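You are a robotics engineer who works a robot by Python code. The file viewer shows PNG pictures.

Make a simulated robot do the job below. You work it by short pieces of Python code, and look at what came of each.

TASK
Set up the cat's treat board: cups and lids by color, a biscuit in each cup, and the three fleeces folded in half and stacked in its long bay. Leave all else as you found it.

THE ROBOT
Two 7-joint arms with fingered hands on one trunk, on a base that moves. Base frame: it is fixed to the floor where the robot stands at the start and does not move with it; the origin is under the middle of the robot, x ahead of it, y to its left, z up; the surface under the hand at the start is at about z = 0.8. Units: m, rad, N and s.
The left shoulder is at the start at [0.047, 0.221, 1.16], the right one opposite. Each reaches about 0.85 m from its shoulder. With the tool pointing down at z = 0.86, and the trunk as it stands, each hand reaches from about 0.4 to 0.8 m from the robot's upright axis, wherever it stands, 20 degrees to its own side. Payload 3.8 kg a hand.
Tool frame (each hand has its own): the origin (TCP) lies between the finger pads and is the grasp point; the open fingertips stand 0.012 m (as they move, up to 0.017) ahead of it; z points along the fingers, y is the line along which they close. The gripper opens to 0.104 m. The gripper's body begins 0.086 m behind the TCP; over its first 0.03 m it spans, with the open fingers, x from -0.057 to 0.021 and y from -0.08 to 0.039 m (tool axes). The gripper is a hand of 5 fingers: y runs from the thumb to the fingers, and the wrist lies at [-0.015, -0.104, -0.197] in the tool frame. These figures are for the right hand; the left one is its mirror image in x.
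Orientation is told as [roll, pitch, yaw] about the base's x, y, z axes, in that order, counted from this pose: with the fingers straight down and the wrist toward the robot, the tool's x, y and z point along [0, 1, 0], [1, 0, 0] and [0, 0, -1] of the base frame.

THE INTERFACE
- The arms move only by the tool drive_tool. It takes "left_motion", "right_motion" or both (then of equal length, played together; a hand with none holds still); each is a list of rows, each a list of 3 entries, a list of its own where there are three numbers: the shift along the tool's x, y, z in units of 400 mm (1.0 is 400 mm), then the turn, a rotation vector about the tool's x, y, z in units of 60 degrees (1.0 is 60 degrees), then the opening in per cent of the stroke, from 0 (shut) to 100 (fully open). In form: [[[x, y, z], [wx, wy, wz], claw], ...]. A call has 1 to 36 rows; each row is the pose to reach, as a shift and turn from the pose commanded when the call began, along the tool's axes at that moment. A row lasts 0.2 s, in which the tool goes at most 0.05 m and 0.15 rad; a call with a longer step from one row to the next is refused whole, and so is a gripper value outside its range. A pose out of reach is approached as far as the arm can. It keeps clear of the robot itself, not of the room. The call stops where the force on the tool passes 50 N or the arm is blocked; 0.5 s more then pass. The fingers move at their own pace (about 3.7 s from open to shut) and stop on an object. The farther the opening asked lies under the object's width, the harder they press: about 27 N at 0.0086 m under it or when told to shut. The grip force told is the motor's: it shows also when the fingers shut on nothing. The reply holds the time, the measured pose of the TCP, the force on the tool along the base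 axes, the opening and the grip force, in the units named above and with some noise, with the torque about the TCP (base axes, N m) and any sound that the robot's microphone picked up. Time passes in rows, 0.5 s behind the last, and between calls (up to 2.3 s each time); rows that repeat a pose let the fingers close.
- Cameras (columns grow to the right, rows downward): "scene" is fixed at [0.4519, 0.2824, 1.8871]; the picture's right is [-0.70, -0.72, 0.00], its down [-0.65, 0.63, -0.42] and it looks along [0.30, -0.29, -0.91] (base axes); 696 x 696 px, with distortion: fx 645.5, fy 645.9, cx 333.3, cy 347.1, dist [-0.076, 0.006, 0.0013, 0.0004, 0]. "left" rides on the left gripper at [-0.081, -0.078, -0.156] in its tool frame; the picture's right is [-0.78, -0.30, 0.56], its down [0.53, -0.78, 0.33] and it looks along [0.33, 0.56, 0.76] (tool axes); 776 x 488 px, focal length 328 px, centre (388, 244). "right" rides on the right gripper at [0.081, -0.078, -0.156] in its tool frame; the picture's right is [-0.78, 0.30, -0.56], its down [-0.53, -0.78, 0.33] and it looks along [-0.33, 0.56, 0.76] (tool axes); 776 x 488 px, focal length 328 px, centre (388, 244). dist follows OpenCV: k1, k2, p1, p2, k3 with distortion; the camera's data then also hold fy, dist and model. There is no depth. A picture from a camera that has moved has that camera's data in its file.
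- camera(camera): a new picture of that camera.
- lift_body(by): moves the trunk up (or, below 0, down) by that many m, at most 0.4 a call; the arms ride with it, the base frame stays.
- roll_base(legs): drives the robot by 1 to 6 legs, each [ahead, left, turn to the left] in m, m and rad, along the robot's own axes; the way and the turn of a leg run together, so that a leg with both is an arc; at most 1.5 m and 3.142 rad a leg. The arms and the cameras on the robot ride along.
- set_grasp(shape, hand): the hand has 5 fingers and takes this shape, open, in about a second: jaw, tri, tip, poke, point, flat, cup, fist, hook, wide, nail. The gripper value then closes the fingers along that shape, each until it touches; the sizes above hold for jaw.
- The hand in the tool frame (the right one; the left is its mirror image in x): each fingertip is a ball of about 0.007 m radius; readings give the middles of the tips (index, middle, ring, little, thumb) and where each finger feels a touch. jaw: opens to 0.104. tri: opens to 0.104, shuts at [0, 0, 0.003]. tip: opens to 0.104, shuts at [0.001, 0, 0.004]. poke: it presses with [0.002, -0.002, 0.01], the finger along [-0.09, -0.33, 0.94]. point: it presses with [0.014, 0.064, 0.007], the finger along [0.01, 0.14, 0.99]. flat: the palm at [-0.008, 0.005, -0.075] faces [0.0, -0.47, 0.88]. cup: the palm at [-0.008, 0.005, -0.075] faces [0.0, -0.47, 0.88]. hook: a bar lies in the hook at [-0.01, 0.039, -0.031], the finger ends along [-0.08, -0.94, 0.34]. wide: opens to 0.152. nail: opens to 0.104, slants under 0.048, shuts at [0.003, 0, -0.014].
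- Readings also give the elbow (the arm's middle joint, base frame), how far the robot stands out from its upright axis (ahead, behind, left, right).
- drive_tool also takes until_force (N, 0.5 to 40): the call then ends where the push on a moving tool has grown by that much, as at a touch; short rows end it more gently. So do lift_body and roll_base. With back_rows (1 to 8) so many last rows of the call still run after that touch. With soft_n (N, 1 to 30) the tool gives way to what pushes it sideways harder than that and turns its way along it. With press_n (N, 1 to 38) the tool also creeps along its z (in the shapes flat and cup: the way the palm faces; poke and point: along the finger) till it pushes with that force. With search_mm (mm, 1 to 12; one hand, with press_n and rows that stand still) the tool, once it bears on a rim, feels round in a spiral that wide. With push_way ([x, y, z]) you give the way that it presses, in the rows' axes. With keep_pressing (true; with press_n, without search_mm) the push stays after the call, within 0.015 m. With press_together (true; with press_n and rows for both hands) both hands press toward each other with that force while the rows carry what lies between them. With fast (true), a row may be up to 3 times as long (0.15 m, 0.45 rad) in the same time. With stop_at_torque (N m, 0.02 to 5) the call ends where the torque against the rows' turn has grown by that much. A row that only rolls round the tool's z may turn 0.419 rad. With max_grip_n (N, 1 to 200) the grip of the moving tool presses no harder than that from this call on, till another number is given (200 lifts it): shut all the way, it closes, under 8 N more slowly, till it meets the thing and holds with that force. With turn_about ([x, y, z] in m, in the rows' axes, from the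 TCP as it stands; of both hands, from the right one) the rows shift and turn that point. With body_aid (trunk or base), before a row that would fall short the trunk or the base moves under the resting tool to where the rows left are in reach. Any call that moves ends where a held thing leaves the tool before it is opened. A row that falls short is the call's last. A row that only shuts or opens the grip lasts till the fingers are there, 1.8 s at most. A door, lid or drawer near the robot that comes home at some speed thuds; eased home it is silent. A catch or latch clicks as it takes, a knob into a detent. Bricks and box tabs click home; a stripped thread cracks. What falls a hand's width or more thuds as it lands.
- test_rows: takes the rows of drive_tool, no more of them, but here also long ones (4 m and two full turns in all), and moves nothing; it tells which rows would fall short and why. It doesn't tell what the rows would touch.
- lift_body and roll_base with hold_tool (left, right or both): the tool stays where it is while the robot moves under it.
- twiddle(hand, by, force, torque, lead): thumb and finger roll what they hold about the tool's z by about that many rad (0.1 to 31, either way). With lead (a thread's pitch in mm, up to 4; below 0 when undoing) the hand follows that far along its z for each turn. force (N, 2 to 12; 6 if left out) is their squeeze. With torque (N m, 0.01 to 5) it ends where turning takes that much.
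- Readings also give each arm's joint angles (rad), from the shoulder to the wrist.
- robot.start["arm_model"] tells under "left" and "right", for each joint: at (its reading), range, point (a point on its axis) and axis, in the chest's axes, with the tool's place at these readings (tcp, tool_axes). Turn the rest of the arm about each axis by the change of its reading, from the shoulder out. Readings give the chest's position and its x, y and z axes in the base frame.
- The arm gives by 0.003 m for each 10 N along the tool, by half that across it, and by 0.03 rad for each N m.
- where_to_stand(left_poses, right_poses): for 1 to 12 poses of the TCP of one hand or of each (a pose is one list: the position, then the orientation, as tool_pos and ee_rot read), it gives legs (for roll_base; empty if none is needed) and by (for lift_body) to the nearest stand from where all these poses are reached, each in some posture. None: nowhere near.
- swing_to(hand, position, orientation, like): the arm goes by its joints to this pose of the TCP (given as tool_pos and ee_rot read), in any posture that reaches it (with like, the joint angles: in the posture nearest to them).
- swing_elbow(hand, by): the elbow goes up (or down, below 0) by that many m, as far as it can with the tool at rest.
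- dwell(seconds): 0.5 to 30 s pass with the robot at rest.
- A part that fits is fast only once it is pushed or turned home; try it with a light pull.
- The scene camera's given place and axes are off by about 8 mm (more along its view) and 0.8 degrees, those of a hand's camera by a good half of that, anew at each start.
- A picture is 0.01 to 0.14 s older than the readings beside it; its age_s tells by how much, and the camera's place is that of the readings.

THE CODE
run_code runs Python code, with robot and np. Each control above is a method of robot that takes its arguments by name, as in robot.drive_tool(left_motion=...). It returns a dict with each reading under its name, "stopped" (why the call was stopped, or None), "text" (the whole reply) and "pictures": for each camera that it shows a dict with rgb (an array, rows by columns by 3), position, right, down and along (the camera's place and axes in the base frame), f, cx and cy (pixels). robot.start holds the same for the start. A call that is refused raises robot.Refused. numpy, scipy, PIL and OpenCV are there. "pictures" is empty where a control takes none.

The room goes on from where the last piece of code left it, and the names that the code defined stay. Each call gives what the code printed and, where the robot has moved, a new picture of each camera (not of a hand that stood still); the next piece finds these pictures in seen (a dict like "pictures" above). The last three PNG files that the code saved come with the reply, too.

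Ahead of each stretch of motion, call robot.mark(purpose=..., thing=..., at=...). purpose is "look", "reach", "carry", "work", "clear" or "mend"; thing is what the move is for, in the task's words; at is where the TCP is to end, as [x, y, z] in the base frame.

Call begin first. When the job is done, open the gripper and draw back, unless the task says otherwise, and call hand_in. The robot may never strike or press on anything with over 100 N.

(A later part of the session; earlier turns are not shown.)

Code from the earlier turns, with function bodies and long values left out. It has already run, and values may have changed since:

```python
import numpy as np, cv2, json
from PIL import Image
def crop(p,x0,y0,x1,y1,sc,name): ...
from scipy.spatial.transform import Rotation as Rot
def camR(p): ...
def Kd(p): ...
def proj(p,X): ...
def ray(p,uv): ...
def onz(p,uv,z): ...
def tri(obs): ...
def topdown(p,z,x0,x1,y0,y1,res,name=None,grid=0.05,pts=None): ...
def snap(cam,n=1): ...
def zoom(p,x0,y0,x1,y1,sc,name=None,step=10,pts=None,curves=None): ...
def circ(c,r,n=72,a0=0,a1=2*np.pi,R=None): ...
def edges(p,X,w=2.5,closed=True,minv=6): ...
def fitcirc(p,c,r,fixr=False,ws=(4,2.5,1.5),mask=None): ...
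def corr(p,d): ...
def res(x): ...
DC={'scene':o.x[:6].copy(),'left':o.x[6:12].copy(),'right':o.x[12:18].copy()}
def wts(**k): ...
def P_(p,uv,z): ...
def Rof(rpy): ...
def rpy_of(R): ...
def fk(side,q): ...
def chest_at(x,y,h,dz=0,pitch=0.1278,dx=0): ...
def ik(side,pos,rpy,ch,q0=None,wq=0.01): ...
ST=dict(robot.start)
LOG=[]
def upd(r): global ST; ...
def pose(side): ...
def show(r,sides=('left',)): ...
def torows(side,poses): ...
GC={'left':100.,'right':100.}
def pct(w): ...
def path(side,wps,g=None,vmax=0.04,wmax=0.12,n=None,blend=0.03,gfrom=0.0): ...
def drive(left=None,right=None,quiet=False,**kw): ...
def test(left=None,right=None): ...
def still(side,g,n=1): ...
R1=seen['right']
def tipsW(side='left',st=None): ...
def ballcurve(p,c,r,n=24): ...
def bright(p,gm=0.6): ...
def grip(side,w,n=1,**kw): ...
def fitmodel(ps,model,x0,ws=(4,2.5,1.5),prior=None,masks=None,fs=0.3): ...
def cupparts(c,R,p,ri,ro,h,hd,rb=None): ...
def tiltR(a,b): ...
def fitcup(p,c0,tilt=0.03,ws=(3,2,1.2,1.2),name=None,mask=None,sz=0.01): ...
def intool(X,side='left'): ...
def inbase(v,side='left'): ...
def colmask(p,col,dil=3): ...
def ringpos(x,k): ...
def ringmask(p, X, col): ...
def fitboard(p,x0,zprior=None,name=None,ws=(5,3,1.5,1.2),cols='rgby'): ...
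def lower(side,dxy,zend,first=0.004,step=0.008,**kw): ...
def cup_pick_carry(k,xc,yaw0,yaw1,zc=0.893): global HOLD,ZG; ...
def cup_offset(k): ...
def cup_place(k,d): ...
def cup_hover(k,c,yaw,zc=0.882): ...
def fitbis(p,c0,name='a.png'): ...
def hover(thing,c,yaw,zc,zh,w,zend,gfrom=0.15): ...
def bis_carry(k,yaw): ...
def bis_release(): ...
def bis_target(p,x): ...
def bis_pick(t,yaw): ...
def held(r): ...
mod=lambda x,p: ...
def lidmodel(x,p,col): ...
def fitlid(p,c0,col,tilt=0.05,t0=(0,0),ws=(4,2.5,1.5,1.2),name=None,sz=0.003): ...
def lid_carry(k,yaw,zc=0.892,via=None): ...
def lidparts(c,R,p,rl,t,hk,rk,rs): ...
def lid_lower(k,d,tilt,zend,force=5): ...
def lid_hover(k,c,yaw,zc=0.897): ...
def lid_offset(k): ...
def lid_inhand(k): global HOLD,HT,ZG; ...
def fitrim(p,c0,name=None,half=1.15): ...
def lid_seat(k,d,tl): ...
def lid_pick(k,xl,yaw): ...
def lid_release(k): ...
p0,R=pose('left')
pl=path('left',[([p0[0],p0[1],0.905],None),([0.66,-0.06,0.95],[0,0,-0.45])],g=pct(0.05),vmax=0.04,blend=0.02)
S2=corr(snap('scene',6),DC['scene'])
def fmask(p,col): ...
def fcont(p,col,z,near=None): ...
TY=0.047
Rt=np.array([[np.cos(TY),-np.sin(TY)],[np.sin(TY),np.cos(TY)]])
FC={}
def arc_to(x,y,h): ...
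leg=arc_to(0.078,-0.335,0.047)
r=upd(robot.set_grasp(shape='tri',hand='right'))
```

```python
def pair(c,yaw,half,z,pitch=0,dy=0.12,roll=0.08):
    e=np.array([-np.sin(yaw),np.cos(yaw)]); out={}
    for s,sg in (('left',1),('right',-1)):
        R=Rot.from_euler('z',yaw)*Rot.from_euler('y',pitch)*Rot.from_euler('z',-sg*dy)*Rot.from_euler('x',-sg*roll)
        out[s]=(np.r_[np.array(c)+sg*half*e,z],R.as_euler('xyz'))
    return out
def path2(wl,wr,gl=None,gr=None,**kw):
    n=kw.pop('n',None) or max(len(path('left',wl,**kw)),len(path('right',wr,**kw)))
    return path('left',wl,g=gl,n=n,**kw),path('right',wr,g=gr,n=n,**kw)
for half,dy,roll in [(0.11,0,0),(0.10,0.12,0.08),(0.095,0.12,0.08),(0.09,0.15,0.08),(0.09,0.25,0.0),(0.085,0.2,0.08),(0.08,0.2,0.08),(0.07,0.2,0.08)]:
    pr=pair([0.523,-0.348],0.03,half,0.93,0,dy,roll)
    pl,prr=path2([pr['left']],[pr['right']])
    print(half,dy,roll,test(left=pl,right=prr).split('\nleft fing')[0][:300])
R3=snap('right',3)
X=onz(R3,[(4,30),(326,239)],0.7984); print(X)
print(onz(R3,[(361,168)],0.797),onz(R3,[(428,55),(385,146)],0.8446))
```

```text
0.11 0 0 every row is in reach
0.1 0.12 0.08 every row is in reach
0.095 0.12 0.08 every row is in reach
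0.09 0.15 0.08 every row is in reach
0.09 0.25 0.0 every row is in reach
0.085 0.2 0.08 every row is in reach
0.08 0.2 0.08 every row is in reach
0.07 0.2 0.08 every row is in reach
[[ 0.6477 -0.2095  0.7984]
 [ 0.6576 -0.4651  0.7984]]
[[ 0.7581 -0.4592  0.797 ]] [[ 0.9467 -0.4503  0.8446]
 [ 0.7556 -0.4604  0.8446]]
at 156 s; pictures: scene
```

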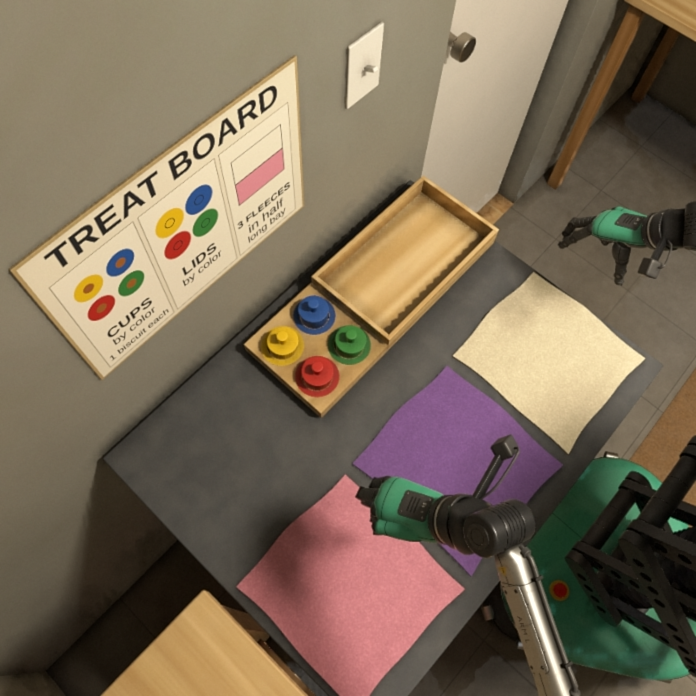

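```python
HALF,DY,ROLL=0.095,0.15,0.07
CF=np.array([0.5245,-0.345]); FY=0.028
pr=pair(CF,FY,HALF,0.945,0,DY,ROLL)
robot.mark(purpose='reach',thing='cream fleece',at=[float(pr['left'][0][0]),float(pr['left'][0][1]),0.812])
pl,prr=path2([pr['left']],[pr['right']],pct(0.046),pct(0.046),vmax=0.036)
print(len(pl),test(left=pl,right=prr).split('\n')[0])
r=drive(left=pl,right=prr)
PL=snap('left',2); PR=snap('right',2)
r=upd(robot.lift_body(by=-0.10)); show(r,('left','right')); print(r['chest position'],r['chest axes'],r['stands out'],r['left_fingertips'],r['right_fingertips'])
topdown(PL,0.7955,0.33,0.75,-0.52,-0.15,0.0005,'a.png',pts=[pose('left')[0],pose('right')[0]])
topdown(PR,0.7975,0.33,0.75,-0.52,-0.15,0.0005,'b.png',pts=[pose('left')[0],pose('right')[0]])
```

```text
13 every row is in reach
t 159.7 stopped: None
  left pos [0.5238, -0.2512, 0.9431] rot [-0.068, 0.002, -0.12] F [0.0, 0.5, -0.6] w 0.0451 gf 0.2 elbow [0.3169, 0.056, 1.286]
  right pos [0.528, -0.4421, 0.9434] rot [0.068, -0.003, 0.182] F [0.1, -0.7, 0.4] w 0.0455 gf 0.0 elbow [0.2791, -0.746, 0.9889]
  # left joints allow a turn about the tool's z of: [0.524, -0.524]
  # right joints allow a turn about the tool's z of: [1.92, -3.84]
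t 161.4 stopped: None
  left pos [0.5237, -0.2516, 0.8448] rot [-0.067, 0.0, -0.121] F [0.4, 0.0, -1.0] w 0.0451 gf 0.0 elbow [0.3361, 0.0512, 1.208]
  right pos [0.5277, -0.4417, 0.8461] rot [0.07, -0.007, 0.181] F [0.1, -0.3, 0.6] w 0.0455 gf 0.0 elbow [0.3001, -0.725, 0.845]
[0.1198, -0.3303, 1.0586] [[0.9652, 0.0412, -0.2582], [-0.0442, 0.999, -0.0058], [0.2577, 0.017, 0.9661]] [0.52, 0.35, 0.45, 0.46] [[-0.0092, 0.0297, 0.0039], [0.0081, 0.0299, 0.0035], [0.0253, -0.0062, -0.0567], [0.0373, -0.0074, -0.0621], [0.0004, -0.0313, 0.0027]] [[0.0093, 0.0294, 0.0044], [-0.0082, 0.0296, 0.0039], [-0.025, -0.0068, -0.0553], [-0.0367, -0.0077, -0.0616], [-0.0006, -0.0311, 0.0031]]
at 161 s; pictures: scene, right, left, a.png, b.png
```

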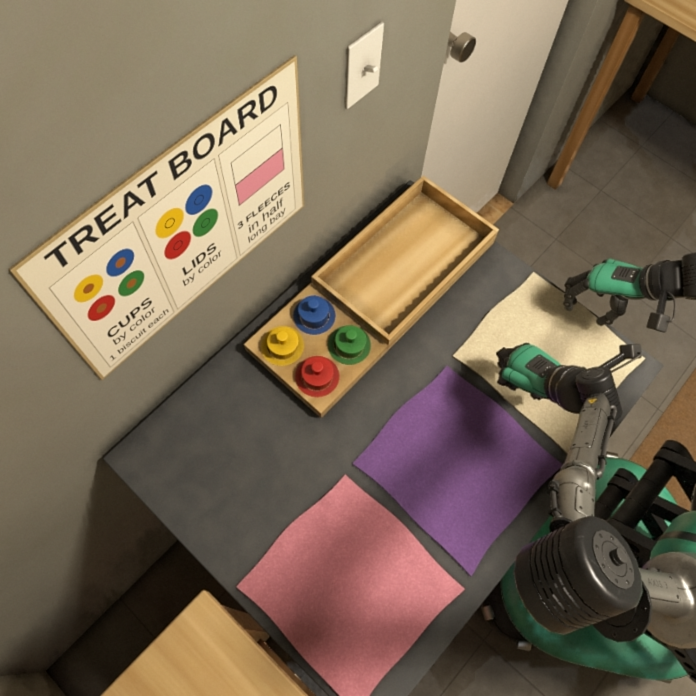

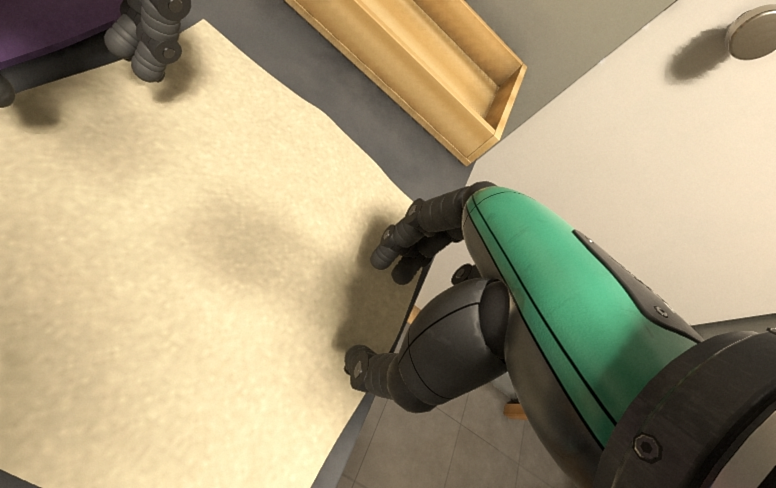

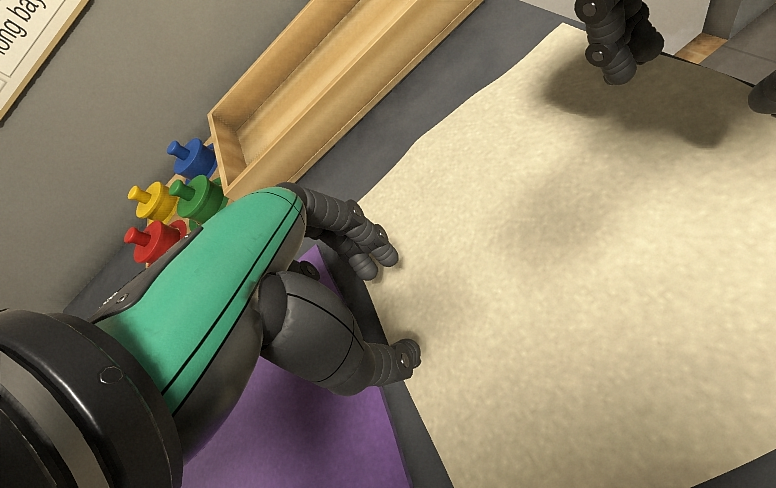

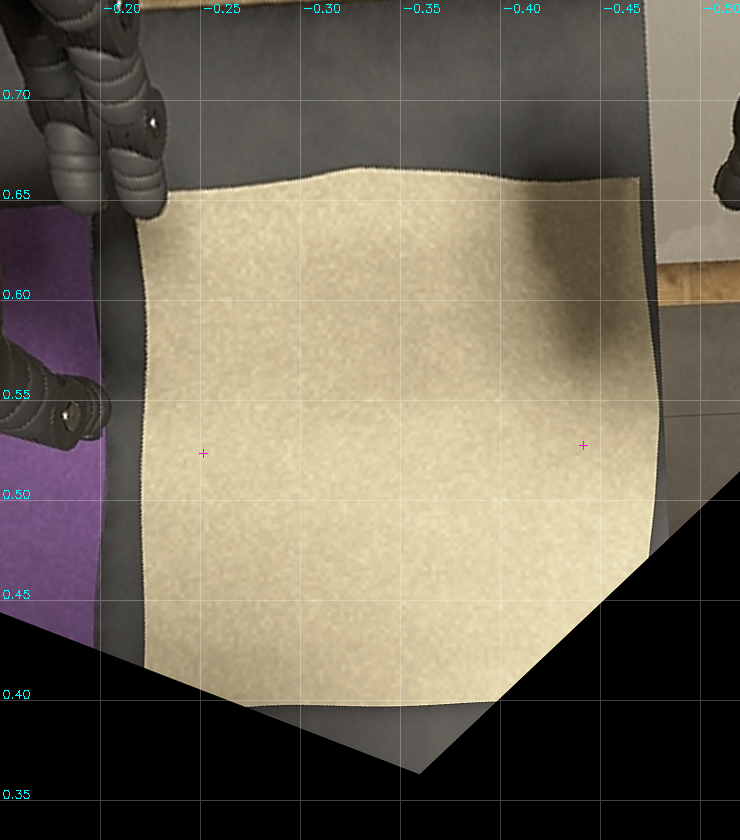

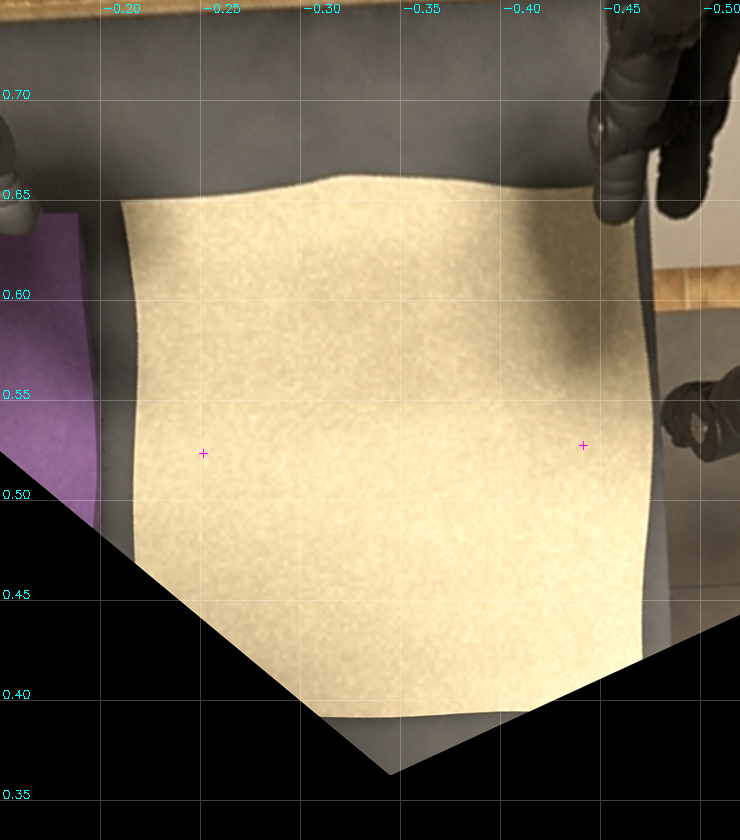

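```python
print(ST['left_joint angles'],ST['right_joint angles'])
def both(rowsl,rowsr,**kw):
    r=upd(robot.drive_tool(left_motion=rowsl,right_motion=rowsr,**kw)); GC['left']=rowsl[-1][2]; GC['right']=rowsr[-1][2]; show(r,('left','right')); return r
Z=[0,0,0]
pr=pair([0.5248,-0.3465],0.018,HALF,0.8165,0,DY,ROLL)
robot.mark(purpose='reach',thing='cream fleece',at=[float(pr['left'][0][0]),float(pr['left'][0][1]),0.812])
pl,prr=path2([pr['left']],[pr['right']],vmax=0.02)
r=drive(left=pl,right=prr)
g=pct(0.046)
r=both([[Z,Z,g]]*5,[[Z,Z,g]]*5,press_n=4,max_grip_n=200)
```

```text
[-0.524, 2.506, 0.805, 2.354, 1.103, -0.874, 1.723] [0.684, 0.688, -0.44, 2.45, 0.609, -1.758, 0.777]
t 162.7 stopped: None
  left pos [0.5235, -0.2516, 0.8158] rot [-0.07, -0.004, -0.127] F [0.2, 0.3, -0.3] w 0.0451 gf 0.0 elbow [0.353, 0.0651, 1.1659]
  right pos [0.5269, -0.4414, 0.8154] rot [0.07, 0.006, 0.164] F [-0.1, -0.3, 0.7] w 0.0455 gf 0.1 elbow [0.2811, -0.7309, 0.8399]
  # left joints allow a turn about the tool's z of: [0.698, -0.698]
  # right joints allow a turn about the tool's z of: [0.524, -4.014]
t 164.1 stopped: None
  left pos [0.5236, -0.2522, 0.813] rot [-0.07, -0.005, -0.129] F [0.2, -0.7, 4.0] w 0.0465 gf 0.1 elbow [0.3551, 0.0639, 1.1649]
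  right pos [0.5267, -0.4416, 0.8135] rot [0.068, 0.002, 0.162] F [0.5, -0.9, 4.8] w 0.0455 gf 0.0 elbow [0.28, -0.7319, 0.84]
  # left_mean force: [0.2, 0.07, 2.68]
  # right_mean force: [0.0, -0.9, 2.78]
  # left joints allow a turn about the tool's z of: [0.698, -0.698]
  # right joints allow a turn about the tool's z of: [0.524, -4.014]
at 164 s; pictures: scene, right, left
```

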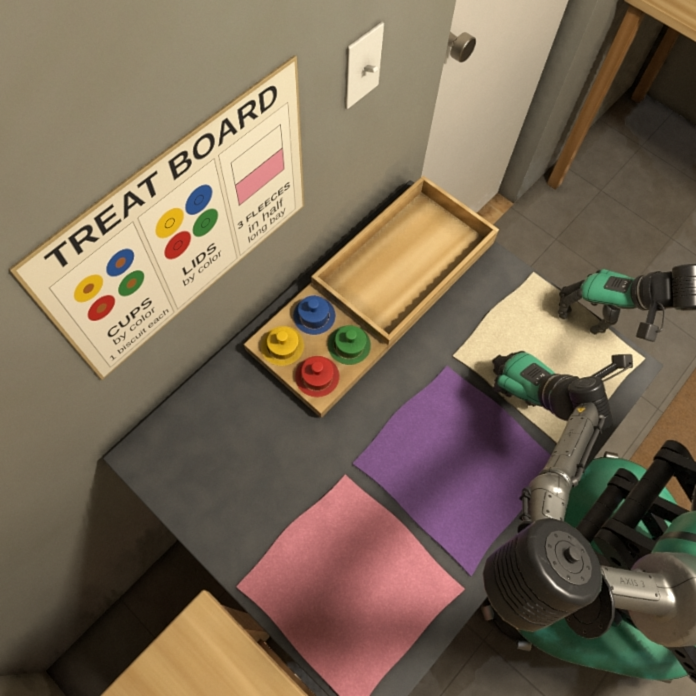

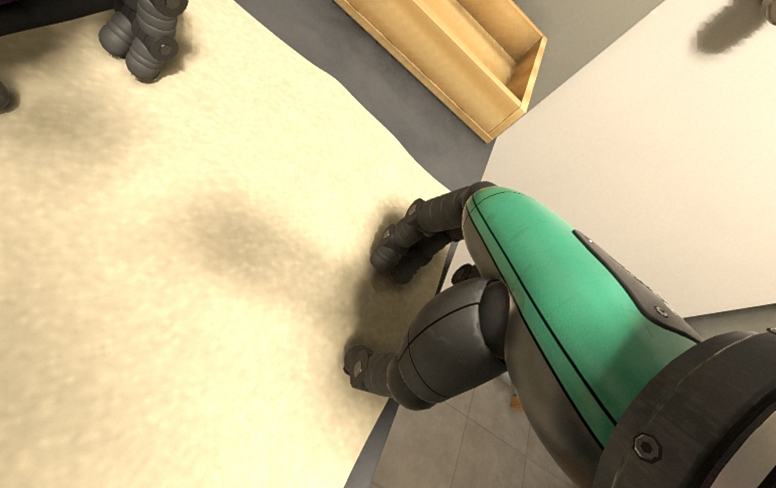

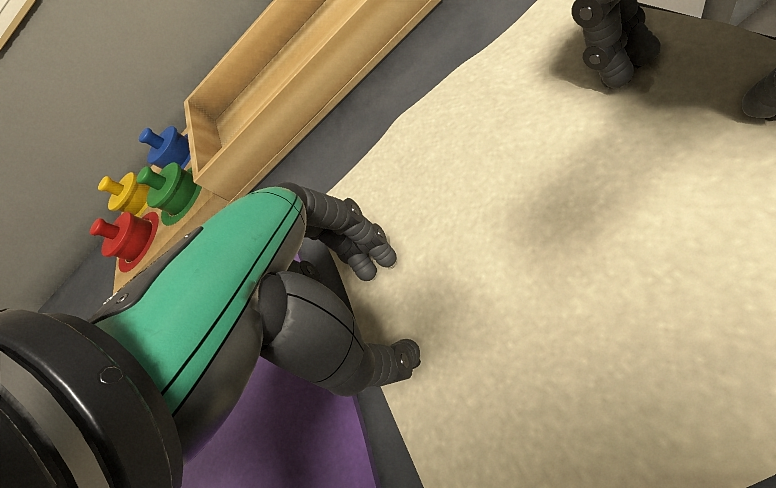

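```python
r=both([[Z,Z,0.0]]*2,[[Z,Z,0.0]]*2,press_n=4); print(r['left_fingertips'],r['right_fingertips'])
```

```text
t 167.3 stopped: stopped in row 1 (right hand): the held thing left the tool; the commanded pose is now the measured one
  left pos [0.5237, -0.2523, 0.8118] rot [-0.068, -0.004, -0.127] F [-0.4, -0.2, 2.2] w 0.0042 gf 27.4 elbow [0.356, 0.0631, 1.164]
  right pos [0.5261, -0.4413, 0.8127] rot [0.07, 0.005, 0.164] F [0.1, -0.2, 0.7] w 0.0003 gf 27.1 elbow [0.2801, -0.732, 0.839]
  # left joints allow a turn about the tool's z of: [0.698, -0.698]
  # right joints allow a turn about the tool's z of: [0.524, -4.014]
  # stopped in row 1 (right hand): the held thing left the tool; the commanded pose is now the measured one
[[-0.0069, -0.0042, 0.0018], [0.0101, 0.0169, 0.0019], [0.0253, -0.0065, -0.0642], [0.037, -0.0077, -0.0704], [0.0023, 0.0032, -0.0024]] [[0.0069, -0.003, 0.002], [-0.0096, 0.0141, 0.002], [-0.0252, -0.0067, -0.0627], [-0.0366, -0.0073, -0.0691], [-0.0028, 0.0091, -0.0018]]
at 167 s; pictures: scene, right, left
```

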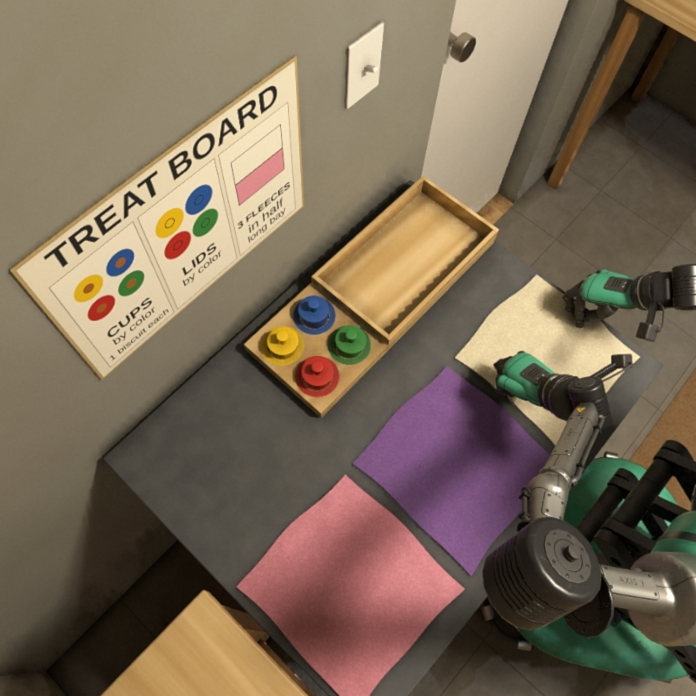

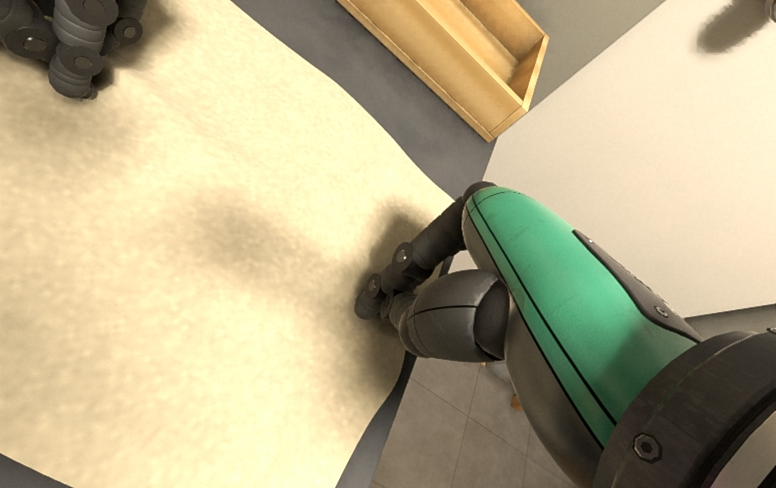

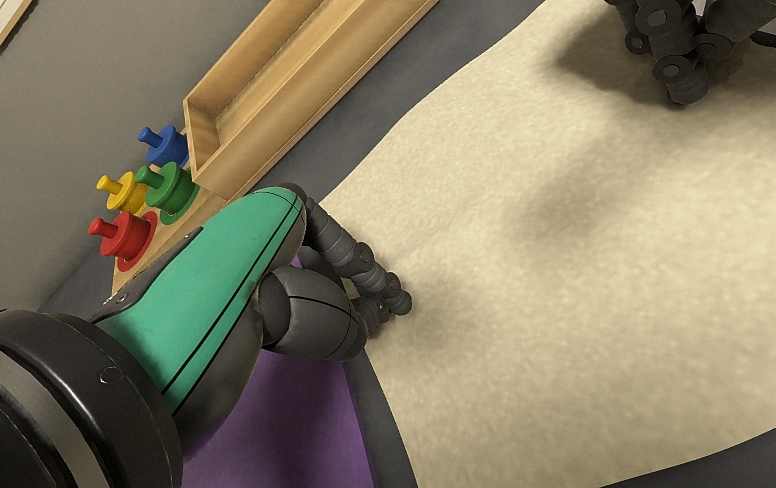

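```python
pL=snap('left',4); pR=snap('right',4); S3=corr(snap('scene',6),DC['scene'])
zoom(pL,250,150,600,420,3.6,'a.png'); zoom(pR,200,150,550,420,3.6,'b.png')
a=topdown(S2,0.7984,0.35,0.70,-0.52,-0.18,0.0005); b=topdown(S3,0.7984,0.35,0.70,-0.52,-0.18,0.0005)
Image.fromarray(np.concatenate([a,b],1)).save('c.png')
```

```text
at 167 s; pictures: a.png, b.png, c.png
```

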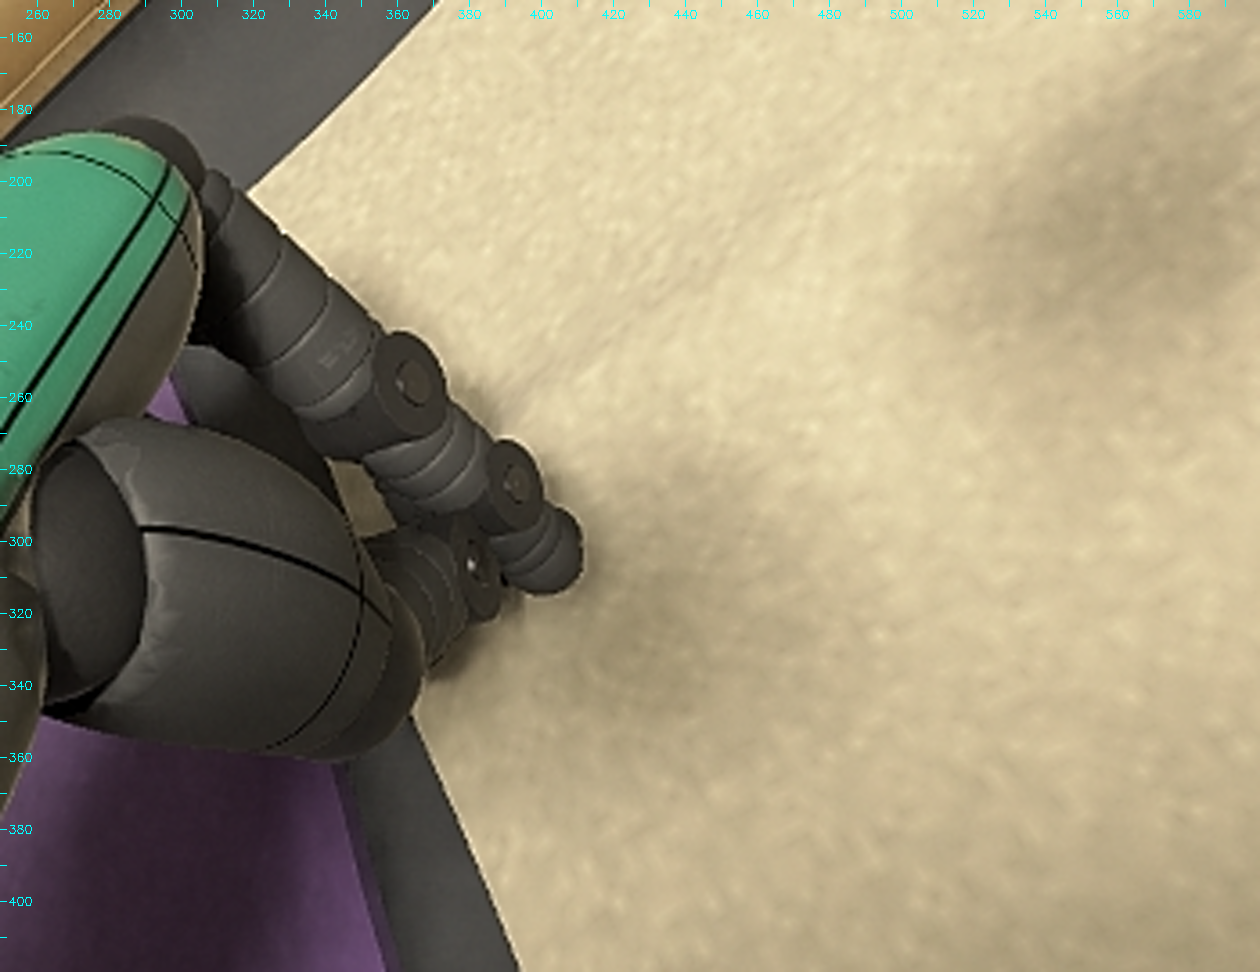

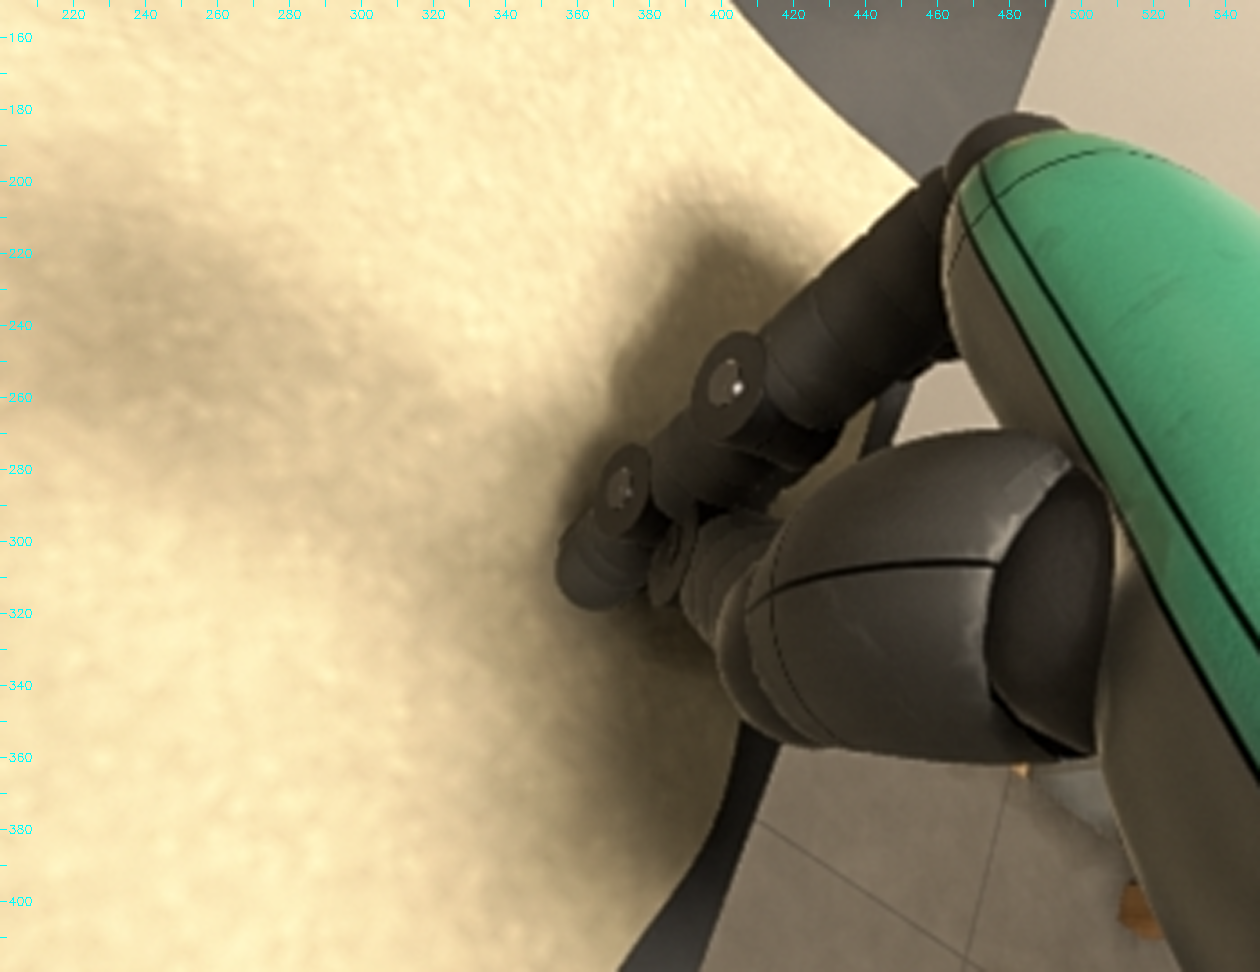

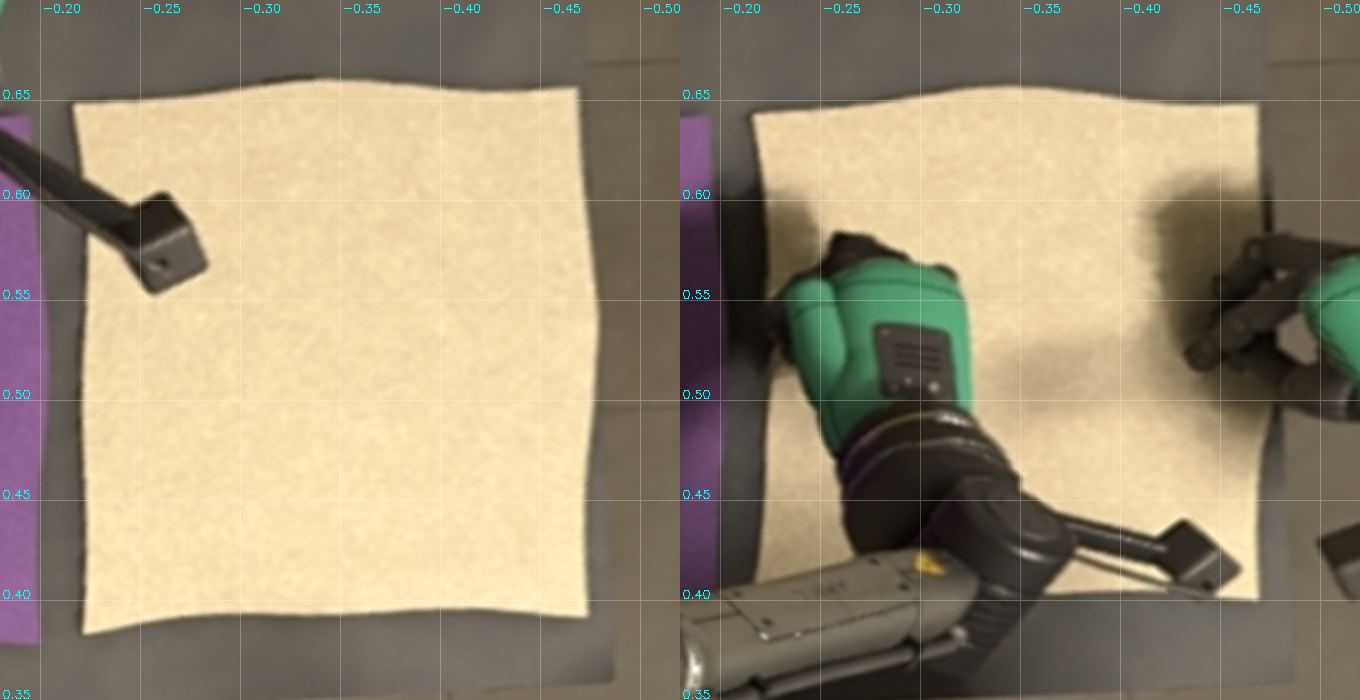

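```python
robot.mark(purpose='work',thing='cream fleece',at=(pose('left')[0]+[0,0,0.03]).tolist())
def up(side,dz,g=None):
    p,R=pose(side); return [(p+[0,0,d],R,GC[side] if g is None else g) for d in dz]
dz=[0.004,0.01,0.018,0.026,0.03]
r=drive(left=up('left',dz),right=up('right',dz)); print(r['left_fingertips'],r['right_fingertips'])
```

```text
t 168.8 stopped: None
  left pos [0.5233, -0.252, 0.8409] rot [-0.07, -0.002, -0.127] F [-0.2, -0.2, -0.8] w 0.0038 gf 26.7 elbow [0.3448, 0.0747, 1.1651]
  right pos [0.5264, -0.4414, 0.8427] rot [0.07, 0.005, 0.162] F [-0.1, -0.3, 0.2] w 0.0024 gf 2.9 elbow [0.2992, -0.724, 0.8441]
  # left joints allow a turn about the tool's z of: [0.698, -0.698]
  # right joints allow a turn about the tool's z of: [0.349, -4.014]
[[-0.0069, -0.0042, 0.0018], [0.0101, 0.0169, 0.0019], [0.0249, -0.0054, -0.0661], [0.0376, -0.0055, -0.071], [0.0023, 0.0032, -0.0024]] [[0.009, -0.0008, 0.0007], [-0.0101, 0.0195, 0.0023], [-0.0248, -0.0042, -0.0681], [-0.0368, -0.0045, -0.0722], [-0.0014, 0.0069, 0.0003]]
at 169 s; pictures: scene, right, left
```

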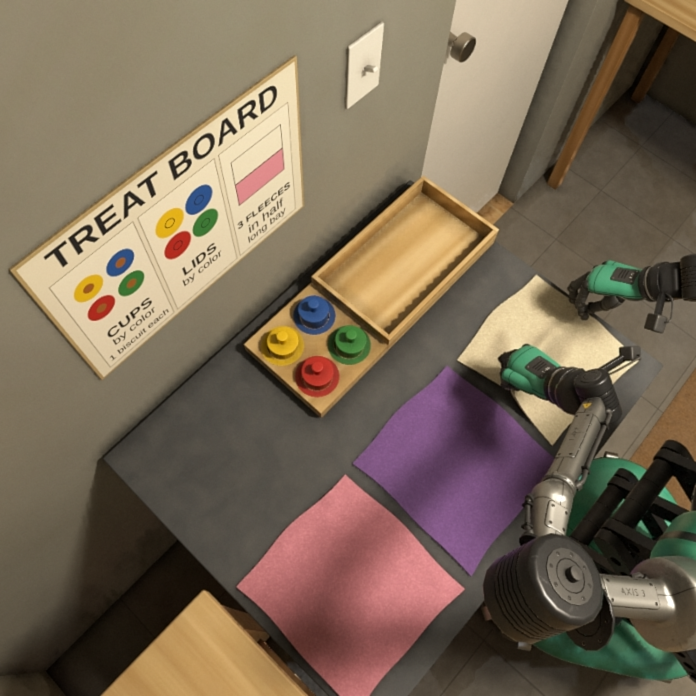

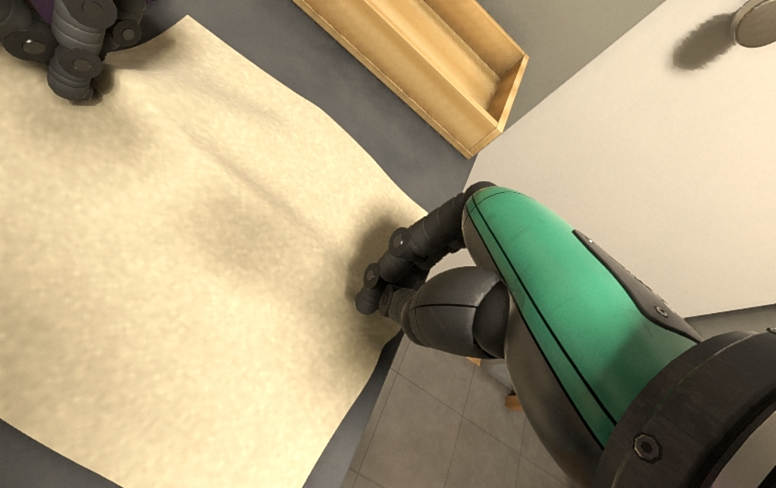

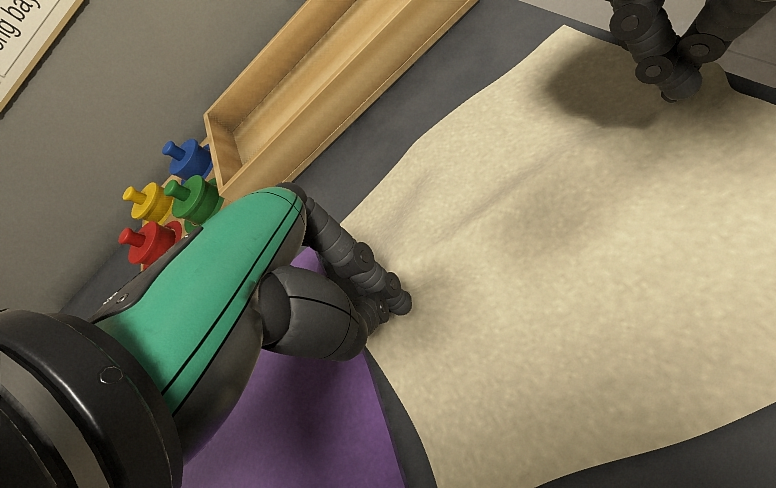

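```python
pL=snap('left',4); pR=snap('right',4); S3=corr(snap('scene',6),DC['scene'])
zoom(bright(pL,0.8),500,0,776,200,4.5,'a.png'); zoom(bright(pR,0.8),0,0,500,488,2.4,'b.png')
zoom(S3,440,250,696,470,5,'c.png')
r=robot.camera(camera='right'); print({k:r[k] for k in r if k.startswith('right_')})
```

```text
{}
at 169 s; pictures: a.png, b.png, c.png
```

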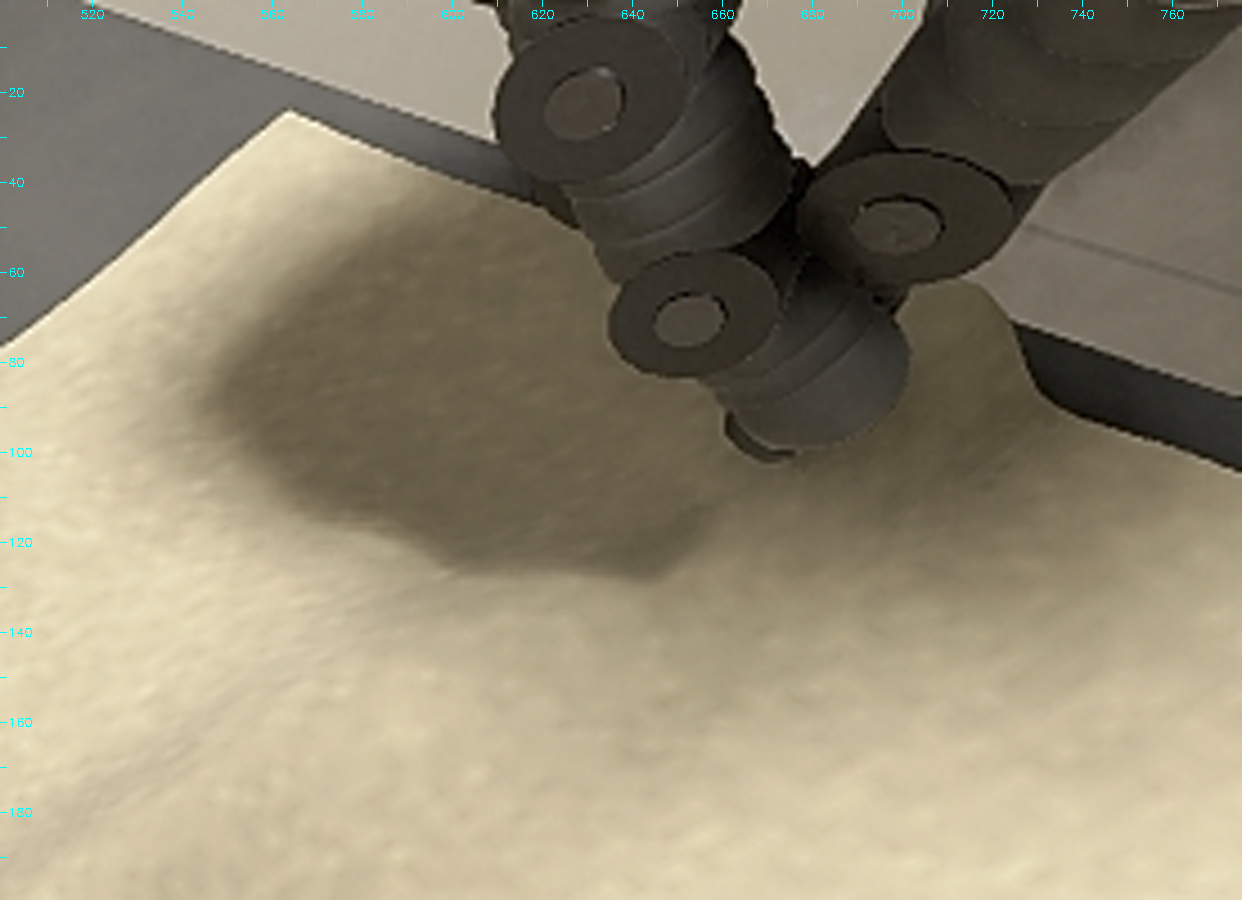

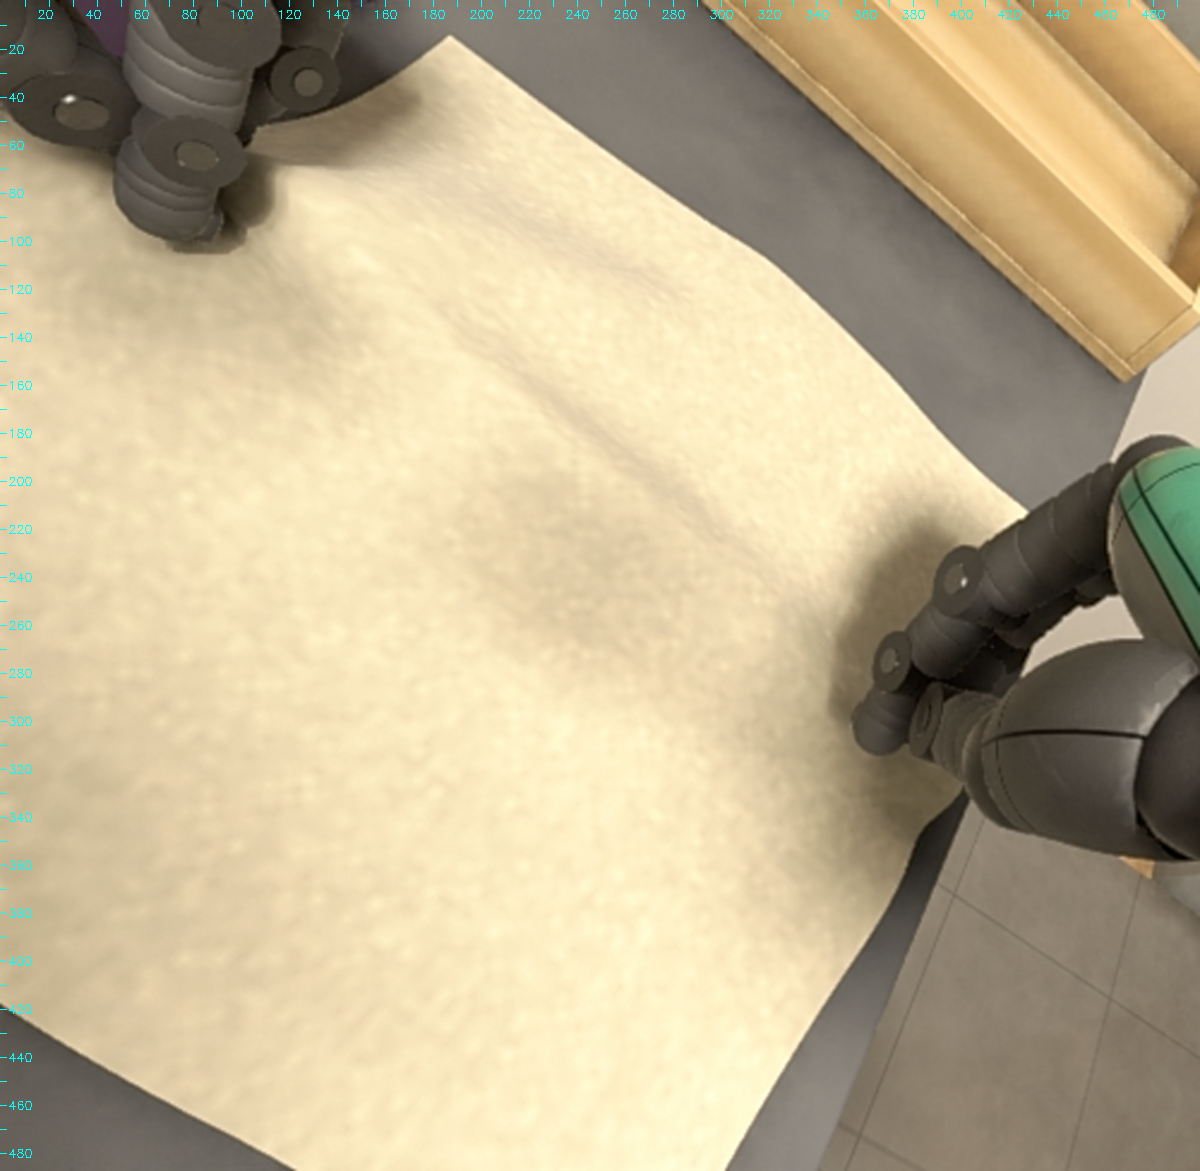

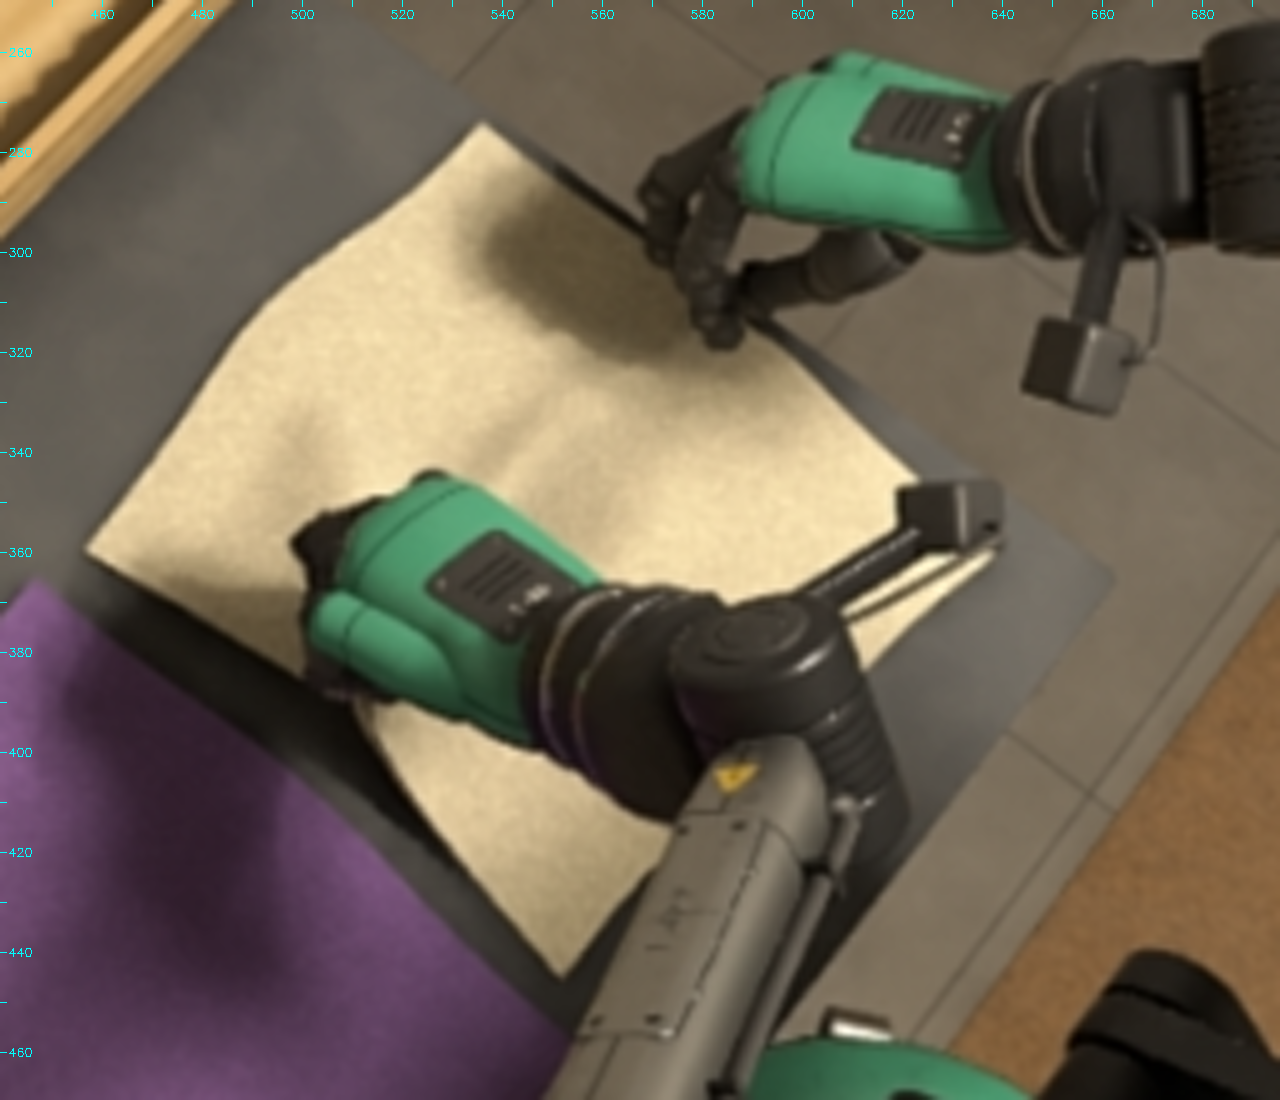

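```python
print(onz(S3,[(456.5,359.5),(552,445),(536,274),(640,360)],0.7984).round(4))
print('tipsL',tipsW('left').round(4)); print('tipsR',tipsW('right').round(4))
a=topdown(S3,0.81,0.35,0.70,-0.52,-0.18,0.0005,pts=[pose('left')[0],pose('right')[0]])
b=topdown(pL,0.807,0.35,0.70,-0.52,-0.18,0.0005,pts=[pose('left')[0],pose('right')[0]])
c=topdown(pR,0.809,0.35,0.70,-0.52,-0.18,0.0005,pts=[pose('left')[0],pose('right')[0]])
Image.fromarray(np.concatenate([a,b,c],1)).save('c.png')
print(tri([(pL,np.array([712,62])),(pR,np.array([402,322]))]))
print(tri([(pL,np.array([731,88])),(pR,np.array([383,345]))]))
print(LOG[-2]['text'])
```

```text
[[ 0.6371 -0.2158  0.7984]
 [ 0.4126 -0.2137  0.7984]
 [ 0.6484 -0.4677  0.7984]
 [ 0.3959 -0.463   0.7984]]
tipsL [[ 0.5182 -0.2584  0.8396]
 [ 0.5413 -0.2443  0.8383]
 [ 0.5215 -0.2221  0.9051]
 [ 0.5231 -0.2092  0.9091]
 [ 0.5268 -0.25    0.8431]]
tipsR [[ 0.5242 -0.4326  0.8426]
 [ 0.5472 -0.448   0.8396]
 [ 0.5273 -0.4711  0.9089]
 [ 0.529  -0.4833  0.9122]
 [ 0.5334 -0.4416  0.8423]]
(array([ 0.5405, -0.468 ,  0.8133]), [array([0.2, 0.1]), array([ 0.1, -0.1])])
(array([ 0.5253, -0.4676,  0.8026]), [array([3. , 1.8]), array([ 1.2, -2.2])])
t: 167.3
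left_tool_pos: [0.5237, -0.2523, 0.8118]
left_ee_rot: [-0.068, -0.004, -0.127]
left_force: [-0.4, -0.2, 2.2]
left_moment: [-0.01, -0.09, 0.0]
left_gripper_width: 0.0042
left_finger_force: 27.4
left_shape: tri
left_fingertips: [[-0.0069, -0.0042, 0.0018], [0.0101, 0.0169, 0.0019], [0.0253, -0.0065, -0.0642], [0.037, -0.0077, -0.0704], [0.0023, 0.0032, -0.0024]]
left_joint angles: [-0.721, 2.454, 0.867, 2.349, 0.935, -0.956, 1.742]
left_elbow: [0.356, 0.0631, 1.164]
right_tool_pos: [0.5261, -0.4413, 0.8127]
right_ee_rot: [0.07, 0.005, 0.164]
right_force: [0.1, -0.2, 0.7]
right_moment: [0.03, 0.02, 0.02]
right_gripper_width: 0.0003
right_finger_force: 27.1
right_shape: tri
right_fingertips: [[0.0069, -0.003, 0.002], [-0.0096, 0.0141, 0.002], [-0.0252, -0.0067, -0.0627], [-0.0366, -0.0073, -0.0691], [-0.0028, 0.0091, -0.0018]]
right_joint angles: [0.597, 0.714, -0.475, 2.44, 0.534, -1.672, 0.792]
right_elbow: [0.2801, -0.732, 0.839]
left joints allow a turn about the tool's z of: [0.698, -0.698]
right joints allow a turn about the tool's z of: [0.524, -4.014]
trunk travel left (down, up): [-0.138, 0.318]
robot x, y, heading: [0.0757, -0.3385, 0.042]
stands out: [0.51, 0.35, 0.46, 0.47]
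chest position: [0.1202, -0.3301, 1.0589]
chest axes: [[0.9652, 0.0412, -0.2583], [-0.0442, 0.999, -0.0059], [0.2578, 0.0171, 0.9661]]
stopped in row 1 (right hand): the held thing left the tool; the commanded pose is now the measured one
at 169 s; pictures: none, as the robot has not moved
```

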